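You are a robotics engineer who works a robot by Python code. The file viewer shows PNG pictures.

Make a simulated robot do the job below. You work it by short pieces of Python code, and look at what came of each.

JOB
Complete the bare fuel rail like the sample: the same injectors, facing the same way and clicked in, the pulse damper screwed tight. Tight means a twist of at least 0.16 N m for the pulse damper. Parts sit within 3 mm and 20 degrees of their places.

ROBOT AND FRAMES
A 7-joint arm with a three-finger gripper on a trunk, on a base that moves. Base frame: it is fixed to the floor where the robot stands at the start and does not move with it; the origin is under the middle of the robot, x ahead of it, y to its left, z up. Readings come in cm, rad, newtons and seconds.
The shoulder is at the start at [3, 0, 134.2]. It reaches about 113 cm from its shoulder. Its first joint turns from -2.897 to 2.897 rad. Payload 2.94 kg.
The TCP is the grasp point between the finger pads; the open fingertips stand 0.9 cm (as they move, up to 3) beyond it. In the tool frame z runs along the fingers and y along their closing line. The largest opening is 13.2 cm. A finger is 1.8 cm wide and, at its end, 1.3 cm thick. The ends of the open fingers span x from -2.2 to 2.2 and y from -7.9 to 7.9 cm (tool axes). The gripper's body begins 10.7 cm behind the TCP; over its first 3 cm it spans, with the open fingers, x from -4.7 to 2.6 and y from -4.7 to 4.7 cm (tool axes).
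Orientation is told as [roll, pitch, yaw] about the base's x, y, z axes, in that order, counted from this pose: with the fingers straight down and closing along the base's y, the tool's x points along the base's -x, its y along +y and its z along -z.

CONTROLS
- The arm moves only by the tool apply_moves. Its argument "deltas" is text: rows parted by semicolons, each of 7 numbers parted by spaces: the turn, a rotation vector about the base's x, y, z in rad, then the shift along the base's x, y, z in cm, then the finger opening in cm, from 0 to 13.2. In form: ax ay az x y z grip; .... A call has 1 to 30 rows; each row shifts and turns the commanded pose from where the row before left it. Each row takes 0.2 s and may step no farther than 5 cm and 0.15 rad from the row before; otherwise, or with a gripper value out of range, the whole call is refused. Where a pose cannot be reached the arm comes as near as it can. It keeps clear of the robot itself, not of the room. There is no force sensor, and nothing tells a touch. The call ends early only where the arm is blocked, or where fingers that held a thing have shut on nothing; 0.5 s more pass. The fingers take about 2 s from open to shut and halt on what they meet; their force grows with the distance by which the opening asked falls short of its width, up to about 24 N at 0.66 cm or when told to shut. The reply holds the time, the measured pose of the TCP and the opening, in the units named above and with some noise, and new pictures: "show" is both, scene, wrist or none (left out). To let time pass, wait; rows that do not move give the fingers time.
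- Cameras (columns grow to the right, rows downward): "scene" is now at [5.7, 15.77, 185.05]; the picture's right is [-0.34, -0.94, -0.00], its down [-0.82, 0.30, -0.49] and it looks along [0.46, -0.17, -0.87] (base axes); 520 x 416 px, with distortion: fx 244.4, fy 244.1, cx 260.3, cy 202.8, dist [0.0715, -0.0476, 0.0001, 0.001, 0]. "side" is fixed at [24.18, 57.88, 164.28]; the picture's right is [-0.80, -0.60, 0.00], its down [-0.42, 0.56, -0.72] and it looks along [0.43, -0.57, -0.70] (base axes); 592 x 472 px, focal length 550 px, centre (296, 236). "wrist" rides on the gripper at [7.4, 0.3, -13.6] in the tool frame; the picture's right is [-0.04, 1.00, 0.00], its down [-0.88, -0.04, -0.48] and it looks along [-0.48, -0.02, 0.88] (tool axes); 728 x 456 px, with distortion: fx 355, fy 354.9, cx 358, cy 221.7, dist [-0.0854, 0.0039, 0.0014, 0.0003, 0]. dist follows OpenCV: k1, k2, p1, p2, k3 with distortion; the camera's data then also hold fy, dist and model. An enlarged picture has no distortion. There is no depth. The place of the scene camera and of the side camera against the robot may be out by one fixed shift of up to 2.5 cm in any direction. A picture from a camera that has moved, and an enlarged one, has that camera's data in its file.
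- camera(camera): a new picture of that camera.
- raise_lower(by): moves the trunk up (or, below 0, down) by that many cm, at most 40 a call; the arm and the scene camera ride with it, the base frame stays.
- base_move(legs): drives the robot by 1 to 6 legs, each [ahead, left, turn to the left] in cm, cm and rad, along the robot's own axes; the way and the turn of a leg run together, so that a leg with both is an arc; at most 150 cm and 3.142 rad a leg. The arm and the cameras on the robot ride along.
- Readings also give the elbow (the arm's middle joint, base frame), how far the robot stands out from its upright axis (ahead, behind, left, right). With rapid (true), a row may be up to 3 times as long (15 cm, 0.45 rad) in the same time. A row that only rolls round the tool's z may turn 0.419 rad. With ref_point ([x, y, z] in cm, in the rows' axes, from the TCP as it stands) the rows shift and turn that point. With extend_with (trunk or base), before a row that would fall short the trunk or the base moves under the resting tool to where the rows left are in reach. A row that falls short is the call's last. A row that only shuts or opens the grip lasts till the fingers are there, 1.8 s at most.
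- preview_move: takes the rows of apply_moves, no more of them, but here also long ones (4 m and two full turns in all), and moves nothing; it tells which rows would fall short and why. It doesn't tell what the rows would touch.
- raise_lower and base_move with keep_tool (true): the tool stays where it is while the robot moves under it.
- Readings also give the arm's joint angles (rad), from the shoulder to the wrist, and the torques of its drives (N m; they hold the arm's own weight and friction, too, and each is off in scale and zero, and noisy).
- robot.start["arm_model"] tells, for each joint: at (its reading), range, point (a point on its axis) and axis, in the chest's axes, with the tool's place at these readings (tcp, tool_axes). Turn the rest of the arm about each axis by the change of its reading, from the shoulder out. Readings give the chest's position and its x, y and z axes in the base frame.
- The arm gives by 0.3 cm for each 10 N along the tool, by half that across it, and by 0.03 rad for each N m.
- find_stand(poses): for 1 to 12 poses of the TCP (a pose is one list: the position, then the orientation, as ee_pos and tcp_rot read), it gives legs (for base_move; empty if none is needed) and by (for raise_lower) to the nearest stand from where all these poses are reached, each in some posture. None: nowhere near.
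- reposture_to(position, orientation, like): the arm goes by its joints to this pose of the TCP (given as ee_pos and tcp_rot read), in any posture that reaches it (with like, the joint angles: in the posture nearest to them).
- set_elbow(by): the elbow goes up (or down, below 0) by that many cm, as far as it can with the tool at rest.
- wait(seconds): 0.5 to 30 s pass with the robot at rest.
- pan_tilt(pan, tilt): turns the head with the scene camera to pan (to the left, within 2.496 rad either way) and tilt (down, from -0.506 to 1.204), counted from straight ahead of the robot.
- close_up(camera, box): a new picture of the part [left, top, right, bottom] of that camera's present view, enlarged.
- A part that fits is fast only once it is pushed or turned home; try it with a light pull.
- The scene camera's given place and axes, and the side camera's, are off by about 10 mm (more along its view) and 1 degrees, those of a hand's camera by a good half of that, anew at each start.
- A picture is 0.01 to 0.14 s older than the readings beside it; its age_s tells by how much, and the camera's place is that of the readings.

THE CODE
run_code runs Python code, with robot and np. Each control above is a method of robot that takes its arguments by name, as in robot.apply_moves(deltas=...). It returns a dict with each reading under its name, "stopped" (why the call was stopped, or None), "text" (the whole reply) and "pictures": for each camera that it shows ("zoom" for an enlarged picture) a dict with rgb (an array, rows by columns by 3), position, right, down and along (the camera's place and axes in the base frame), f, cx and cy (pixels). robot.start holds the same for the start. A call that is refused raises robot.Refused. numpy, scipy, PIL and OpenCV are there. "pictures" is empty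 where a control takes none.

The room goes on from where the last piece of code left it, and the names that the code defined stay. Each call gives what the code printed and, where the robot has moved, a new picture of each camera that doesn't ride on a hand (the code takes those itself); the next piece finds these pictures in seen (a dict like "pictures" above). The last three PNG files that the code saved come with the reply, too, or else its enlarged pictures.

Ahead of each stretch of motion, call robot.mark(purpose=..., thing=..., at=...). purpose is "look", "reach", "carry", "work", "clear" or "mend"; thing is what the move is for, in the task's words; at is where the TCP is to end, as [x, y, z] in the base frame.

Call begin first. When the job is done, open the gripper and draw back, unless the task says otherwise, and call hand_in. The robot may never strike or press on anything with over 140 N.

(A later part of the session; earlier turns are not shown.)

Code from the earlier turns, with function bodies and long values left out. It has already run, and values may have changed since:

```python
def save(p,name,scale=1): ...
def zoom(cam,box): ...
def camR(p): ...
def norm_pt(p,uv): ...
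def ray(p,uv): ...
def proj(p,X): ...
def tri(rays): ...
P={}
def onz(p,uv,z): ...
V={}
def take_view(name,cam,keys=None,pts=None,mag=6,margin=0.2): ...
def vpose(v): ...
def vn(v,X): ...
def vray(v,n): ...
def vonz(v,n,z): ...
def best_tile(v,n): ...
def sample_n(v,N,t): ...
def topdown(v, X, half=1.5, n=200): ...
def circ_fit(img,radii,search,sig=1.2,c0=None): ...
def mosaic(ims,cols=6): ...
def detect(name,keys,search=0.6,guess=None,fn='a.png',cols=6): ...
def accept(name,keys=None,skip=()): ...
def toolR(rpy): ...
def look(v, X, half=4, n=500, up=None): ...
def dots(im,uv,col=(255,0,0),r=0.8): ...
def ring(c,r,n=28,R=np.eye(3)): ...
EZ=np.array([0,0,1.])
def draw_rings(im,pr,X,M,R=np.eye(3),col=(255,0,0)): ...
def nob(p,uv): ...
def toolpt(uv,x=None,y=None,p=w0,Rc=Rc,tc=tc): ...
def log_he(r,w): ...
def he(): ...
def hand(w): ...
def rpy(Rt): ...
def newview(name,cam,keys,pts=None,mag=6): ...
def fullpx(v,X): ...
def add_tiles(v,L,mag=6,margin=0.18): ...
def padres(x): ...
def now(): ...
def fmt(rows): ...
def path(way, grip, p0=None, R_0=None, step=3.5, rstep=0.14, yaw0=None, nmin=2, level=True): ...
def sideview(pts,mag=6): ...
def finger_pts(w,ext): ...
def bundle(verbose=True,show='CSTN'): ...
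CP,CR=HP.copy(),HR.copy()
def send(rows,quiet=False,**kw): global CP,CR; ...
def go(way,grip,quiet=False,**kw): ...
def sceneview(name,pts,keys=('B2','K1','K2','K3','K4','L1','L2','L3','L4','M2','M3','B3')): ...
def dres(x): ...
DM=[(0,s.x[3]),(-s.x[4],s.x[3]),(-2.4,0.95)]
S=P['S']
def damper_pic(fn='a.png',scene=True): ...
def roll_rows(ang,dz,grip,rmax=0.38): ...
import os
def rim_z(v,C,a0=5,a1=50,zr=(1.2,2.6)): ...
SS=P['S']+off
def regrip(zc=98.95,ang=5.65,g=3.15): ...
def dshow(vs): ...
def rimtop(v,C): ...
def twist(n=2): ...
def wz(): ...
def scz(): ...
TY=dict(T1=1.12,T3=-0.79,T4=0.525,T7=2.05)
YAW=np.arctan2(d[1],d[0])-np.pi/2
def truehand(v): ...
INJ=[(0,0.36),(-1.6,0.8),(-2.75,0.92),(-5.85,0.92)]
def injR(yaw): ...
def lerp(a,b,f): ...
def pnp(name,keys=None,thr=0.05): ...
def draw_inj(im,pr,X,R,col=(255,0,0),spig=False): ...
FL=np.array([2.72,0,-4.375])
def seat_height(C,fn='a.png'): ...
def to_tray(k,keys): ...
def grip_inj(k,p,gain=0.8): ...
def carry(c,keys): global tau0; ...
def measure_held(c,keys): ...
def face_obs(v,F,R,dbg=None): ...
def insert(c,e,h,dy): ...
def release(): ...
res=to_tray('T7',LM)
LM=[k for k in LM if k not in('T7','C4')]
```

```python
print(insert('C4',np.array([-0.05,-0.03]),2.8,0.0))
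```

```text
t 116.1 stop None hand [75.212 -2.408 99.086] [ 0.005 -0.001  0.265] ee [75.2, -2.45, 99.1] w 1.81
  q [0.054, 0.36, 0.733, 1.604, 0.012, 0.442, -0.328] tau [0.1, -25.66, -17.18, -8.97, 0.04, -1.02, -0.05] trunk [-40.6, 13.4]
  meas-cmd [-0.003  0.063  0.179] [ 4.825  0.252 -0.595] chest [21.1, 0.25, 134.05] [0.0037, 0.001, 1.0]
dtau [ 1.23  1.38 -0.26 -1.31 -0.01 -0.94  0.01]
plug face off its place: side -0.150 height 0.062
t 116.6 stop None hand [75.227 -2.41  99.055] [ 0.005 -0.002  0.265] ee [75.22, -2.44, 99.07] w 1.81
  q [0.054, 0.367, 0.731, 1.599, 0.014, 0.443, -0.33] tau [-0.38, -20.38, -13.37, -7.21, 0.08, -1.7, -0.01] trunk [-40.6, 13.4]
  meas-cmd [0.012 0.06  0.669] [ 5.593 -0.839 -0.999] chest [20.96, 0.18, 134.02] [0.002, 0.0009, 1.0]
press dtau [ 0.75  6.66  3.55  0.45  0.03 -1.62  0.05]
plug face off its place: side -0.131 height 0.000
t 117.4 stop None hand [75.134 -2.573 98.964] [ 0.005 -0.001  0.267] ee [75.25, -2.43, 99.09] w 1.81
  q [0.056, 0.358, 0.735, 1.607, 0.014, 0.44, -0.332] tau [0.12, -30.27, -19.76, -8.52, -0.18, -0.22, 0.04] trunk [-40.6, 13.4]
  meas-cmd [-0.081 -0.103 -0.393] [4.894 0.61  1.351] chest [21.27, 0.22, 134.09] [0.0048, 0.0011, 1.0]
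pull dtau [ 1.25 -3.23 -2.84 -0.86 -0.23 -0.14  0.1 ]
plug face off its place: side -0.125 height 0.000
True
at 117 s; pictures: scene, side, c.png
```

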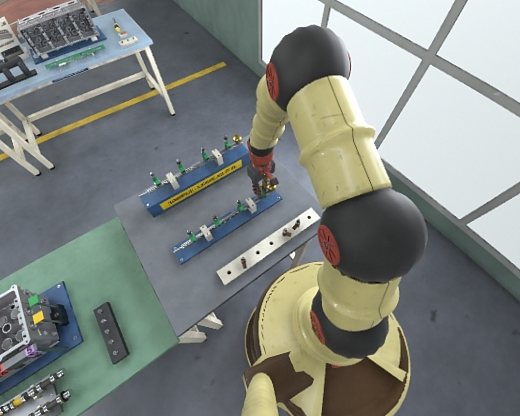

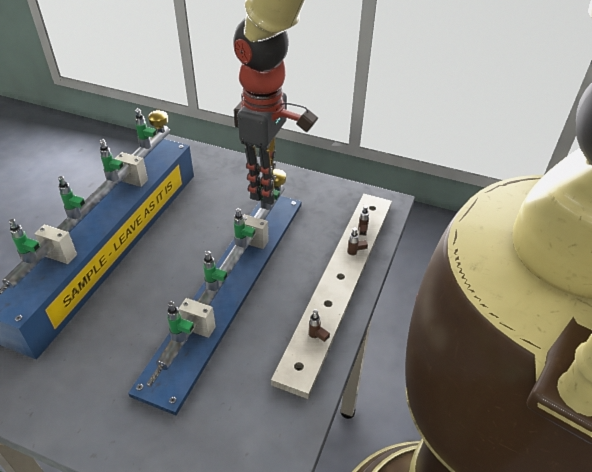

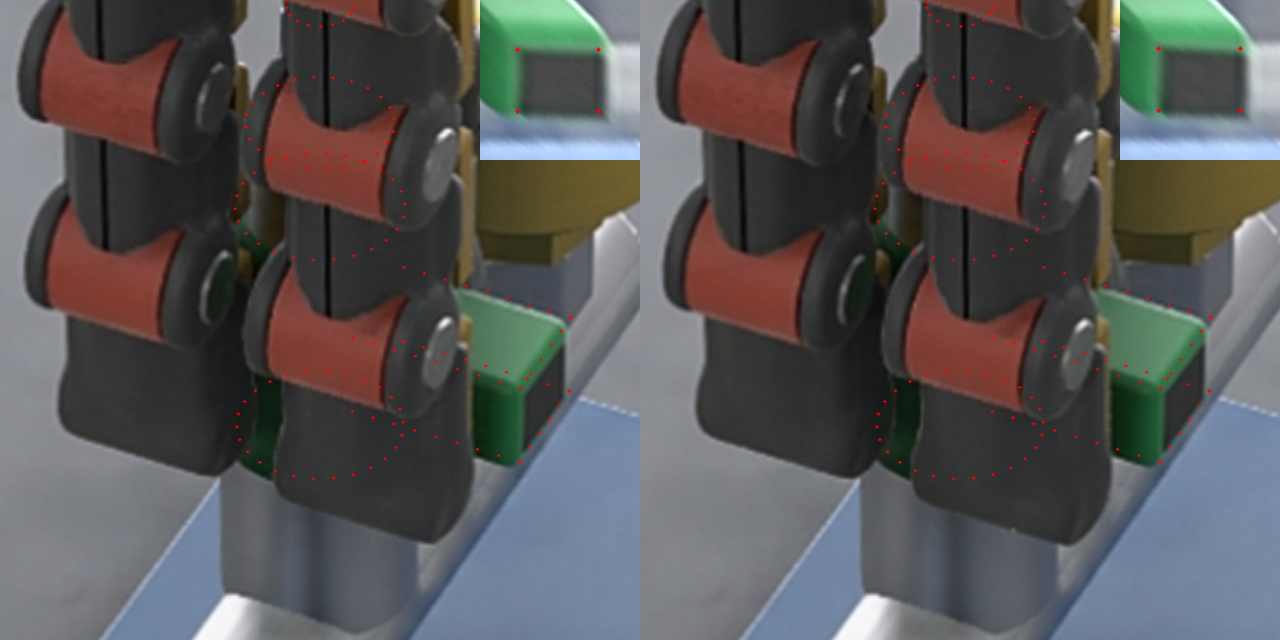

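```python
robot.mark(purpose='clear',thing='green injector',at=[66,-10,118])
y0=rpy(CR)[2]
rows=[[0,0,0,0,0,0,2.9]]+path([(CP[0],CP[1],102.5,y0),(CP[0],CP[1],106,y0),(66,-10,118,y0)],lambda a:2.9 if a<0.5 else 13.2,p0=CP,R_0=CR,step=3.0)
send(rows+[[0,0,0,0,0,0,13.2]])
pts=[P['C%d'%i]+3*EZ for i in range(1,5)]+[S+EZ]+[P['U%d'%i]-3*EZ for i in range(1,5)]+[SS+EZ]+[P[k]-3*EZ for k in('T2','T5','T6')]
sv=sideview(pts);V['fin']=sv
sc4=sceneview('scene4',pts[:5],keys=('B1','B2','K1','K2','K3','K4','L1','L2','M2','B3','M3'));pnp('scene4');os.remove('c.png')
ims=[]
for i in range(1,5):
    X=P['C%d'%i]+5.85*EZ;R=injR(YAW);P['N']=X.copy();rs=[]
    for n in('fin','scene4'):
        detect(n,['N'],0.2,None,'c.png',1);rs.append(vray(V[n],V[n]['cand']['N']))
    del P['N'];tip=tri(rs)[0];F=tri([vray(V[n],face_obs(V[n],X+R@FL,R)) for n in('fin','scene4')])[0];q=R.T@(F-X)-FL
    print('injector',i,'tip off (cm)',tip-X,'plug off',q,'turn deg %.1f'%np.degrees(q[1]/2.72))
    im,pr=look(sv,X-3.5*EZ,4,330);draw_inj(im,pr,X,R);ims.append(im)
for i in range(1,5):
    X=P['U%d'%i];im,pr=look(sv,X-3.5*EZ,4,330);draw_inj(im,pr,X,injR(YAW));ims.append(im)
im,pr=look(sv,S+0.3*EZ,2.4,330);draw_rings(im,pr,S+1.62*EZ,DM);ims.append(im)
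for k in('T2','T5','T6'):
    im,pr=look(sv,P[k]-3.5*EZ,4,330);draw_rings(im,pr,P[k],INJ);ims.append(im)
os.remove('c.png');save(mosaic(ims,4),'a.png');save(zoom('side',[0,95,420,430]),'b.png',2)
```

```text
t 120.8 stop None hand [ 66.086 -10.085 117.832] [ 0.001 -0.006  0.266] ee [66.1, -10.05, 118.01] w 13.15
  q [0.241, -0.086, 0.614, 1.904, 0.005, 0.7, -0.508] tau [-1.17, -17.64, -15.85, -9.34, 0.07, 0.11, -0.08] trunk [-40.6, 13.4]
  meas-cmd [ 0.086 -0.085 -0.168] [ 2.235 -5.32   0.533] chest [21.12, -0.02, 134.16] [0.0035, 0.0003, 1.0]
scene4 inliers ['B1', 'B2', 'K1', 'K2', 'K3', 'K4', 'L1', 'L2', 'M2', 'B3', 'M3'] rms 0.007 d [-1.149 -1.064 -0.672] [-0.114  0.162 -0.089]
injector 1 tip off (cm) [ 0.02  -0.018 -0.07 ] plug off [ 0.007 -0.062 -0.01 ] turn deg -1.3
injector 2 tip off (cm) [-0.005 -0.005 -0.067] plug off [-0.012 -0.009 -0.038] turn deg -0.2
injector 3 tip off (cm) [-0.118  0.067  0.101] plug off [-0.021 -0.021 -0.064] turn deg -0.4
injector 4 tip off (cm) [-0.057  0.023  0.026] plug off [-0.053 -0.027 -0.1  ] turn deg -0.6
at 121 s; pictures: scene, side, a.png, b.png
```

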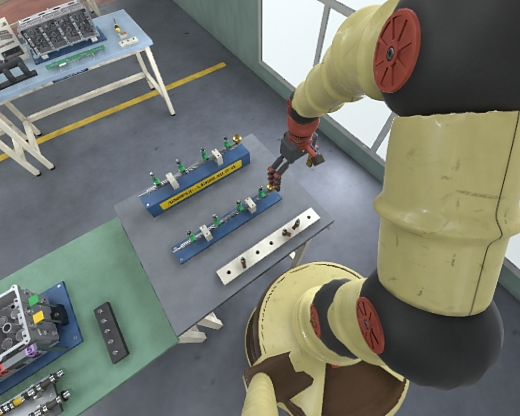

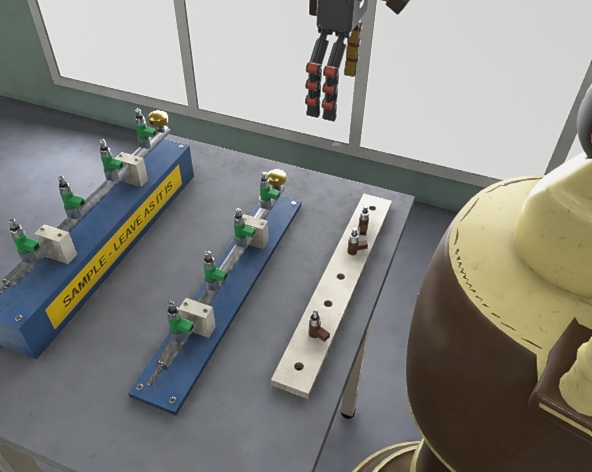

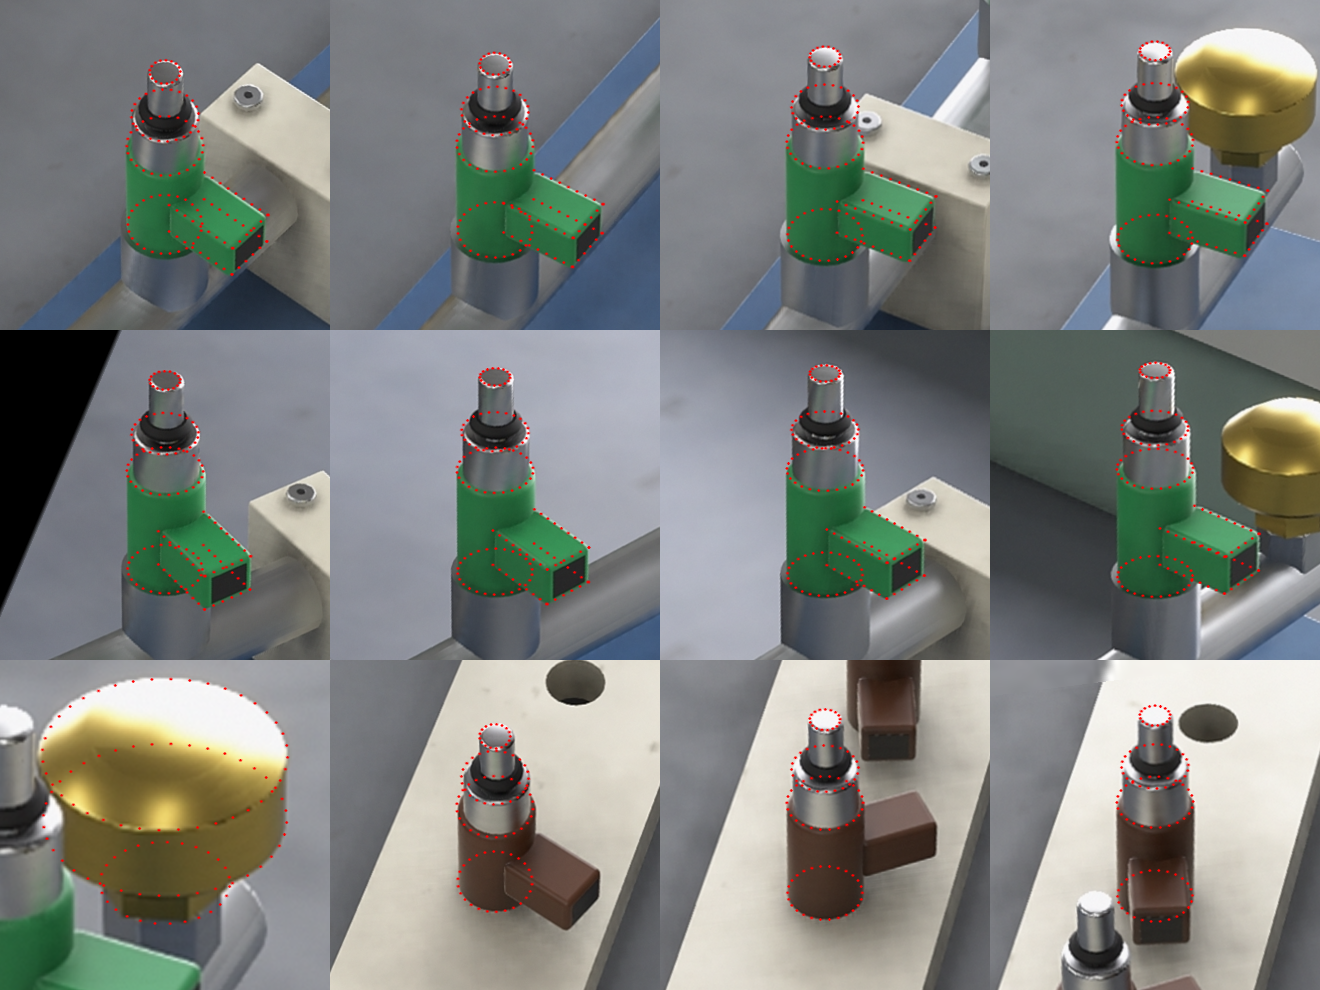

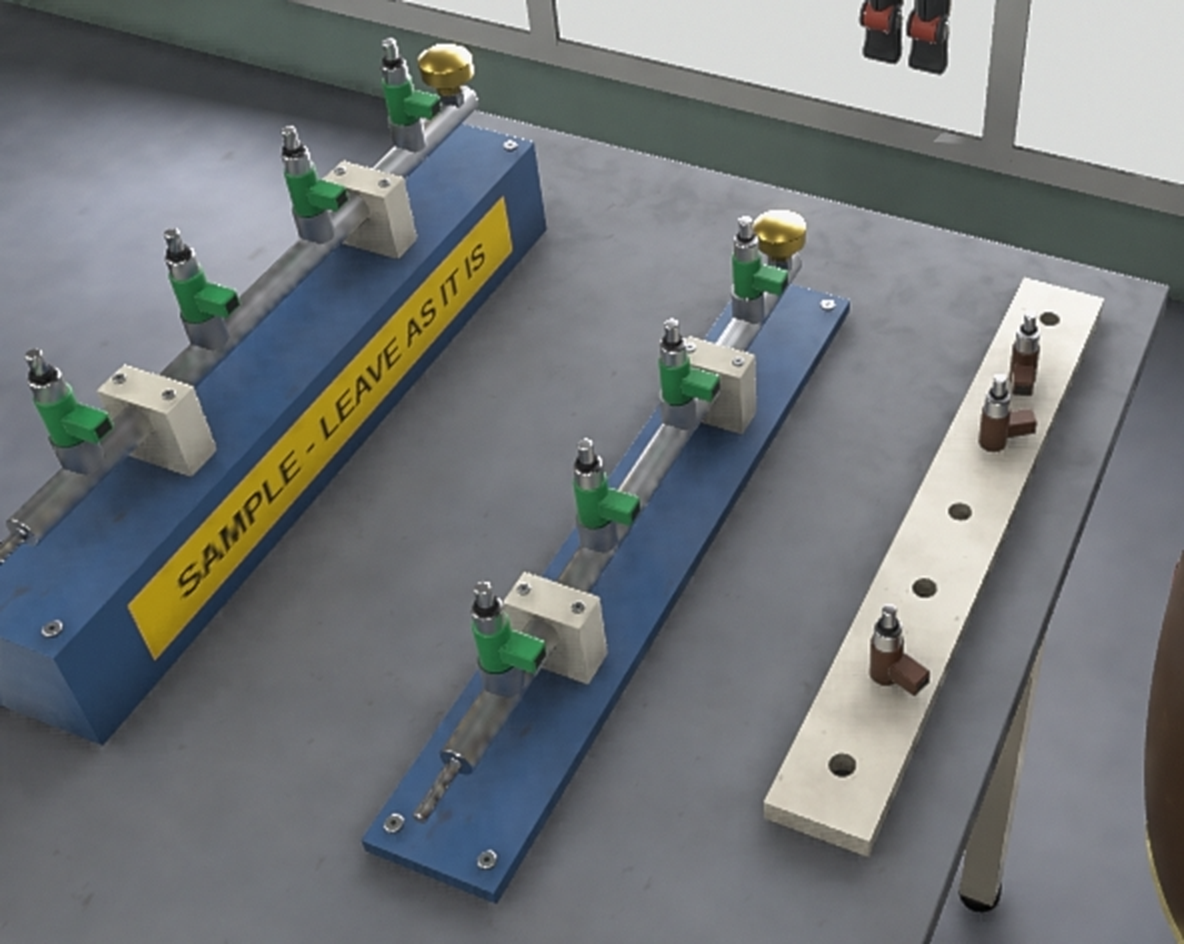

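Request:
hand_in()

```text
Handed in.
```

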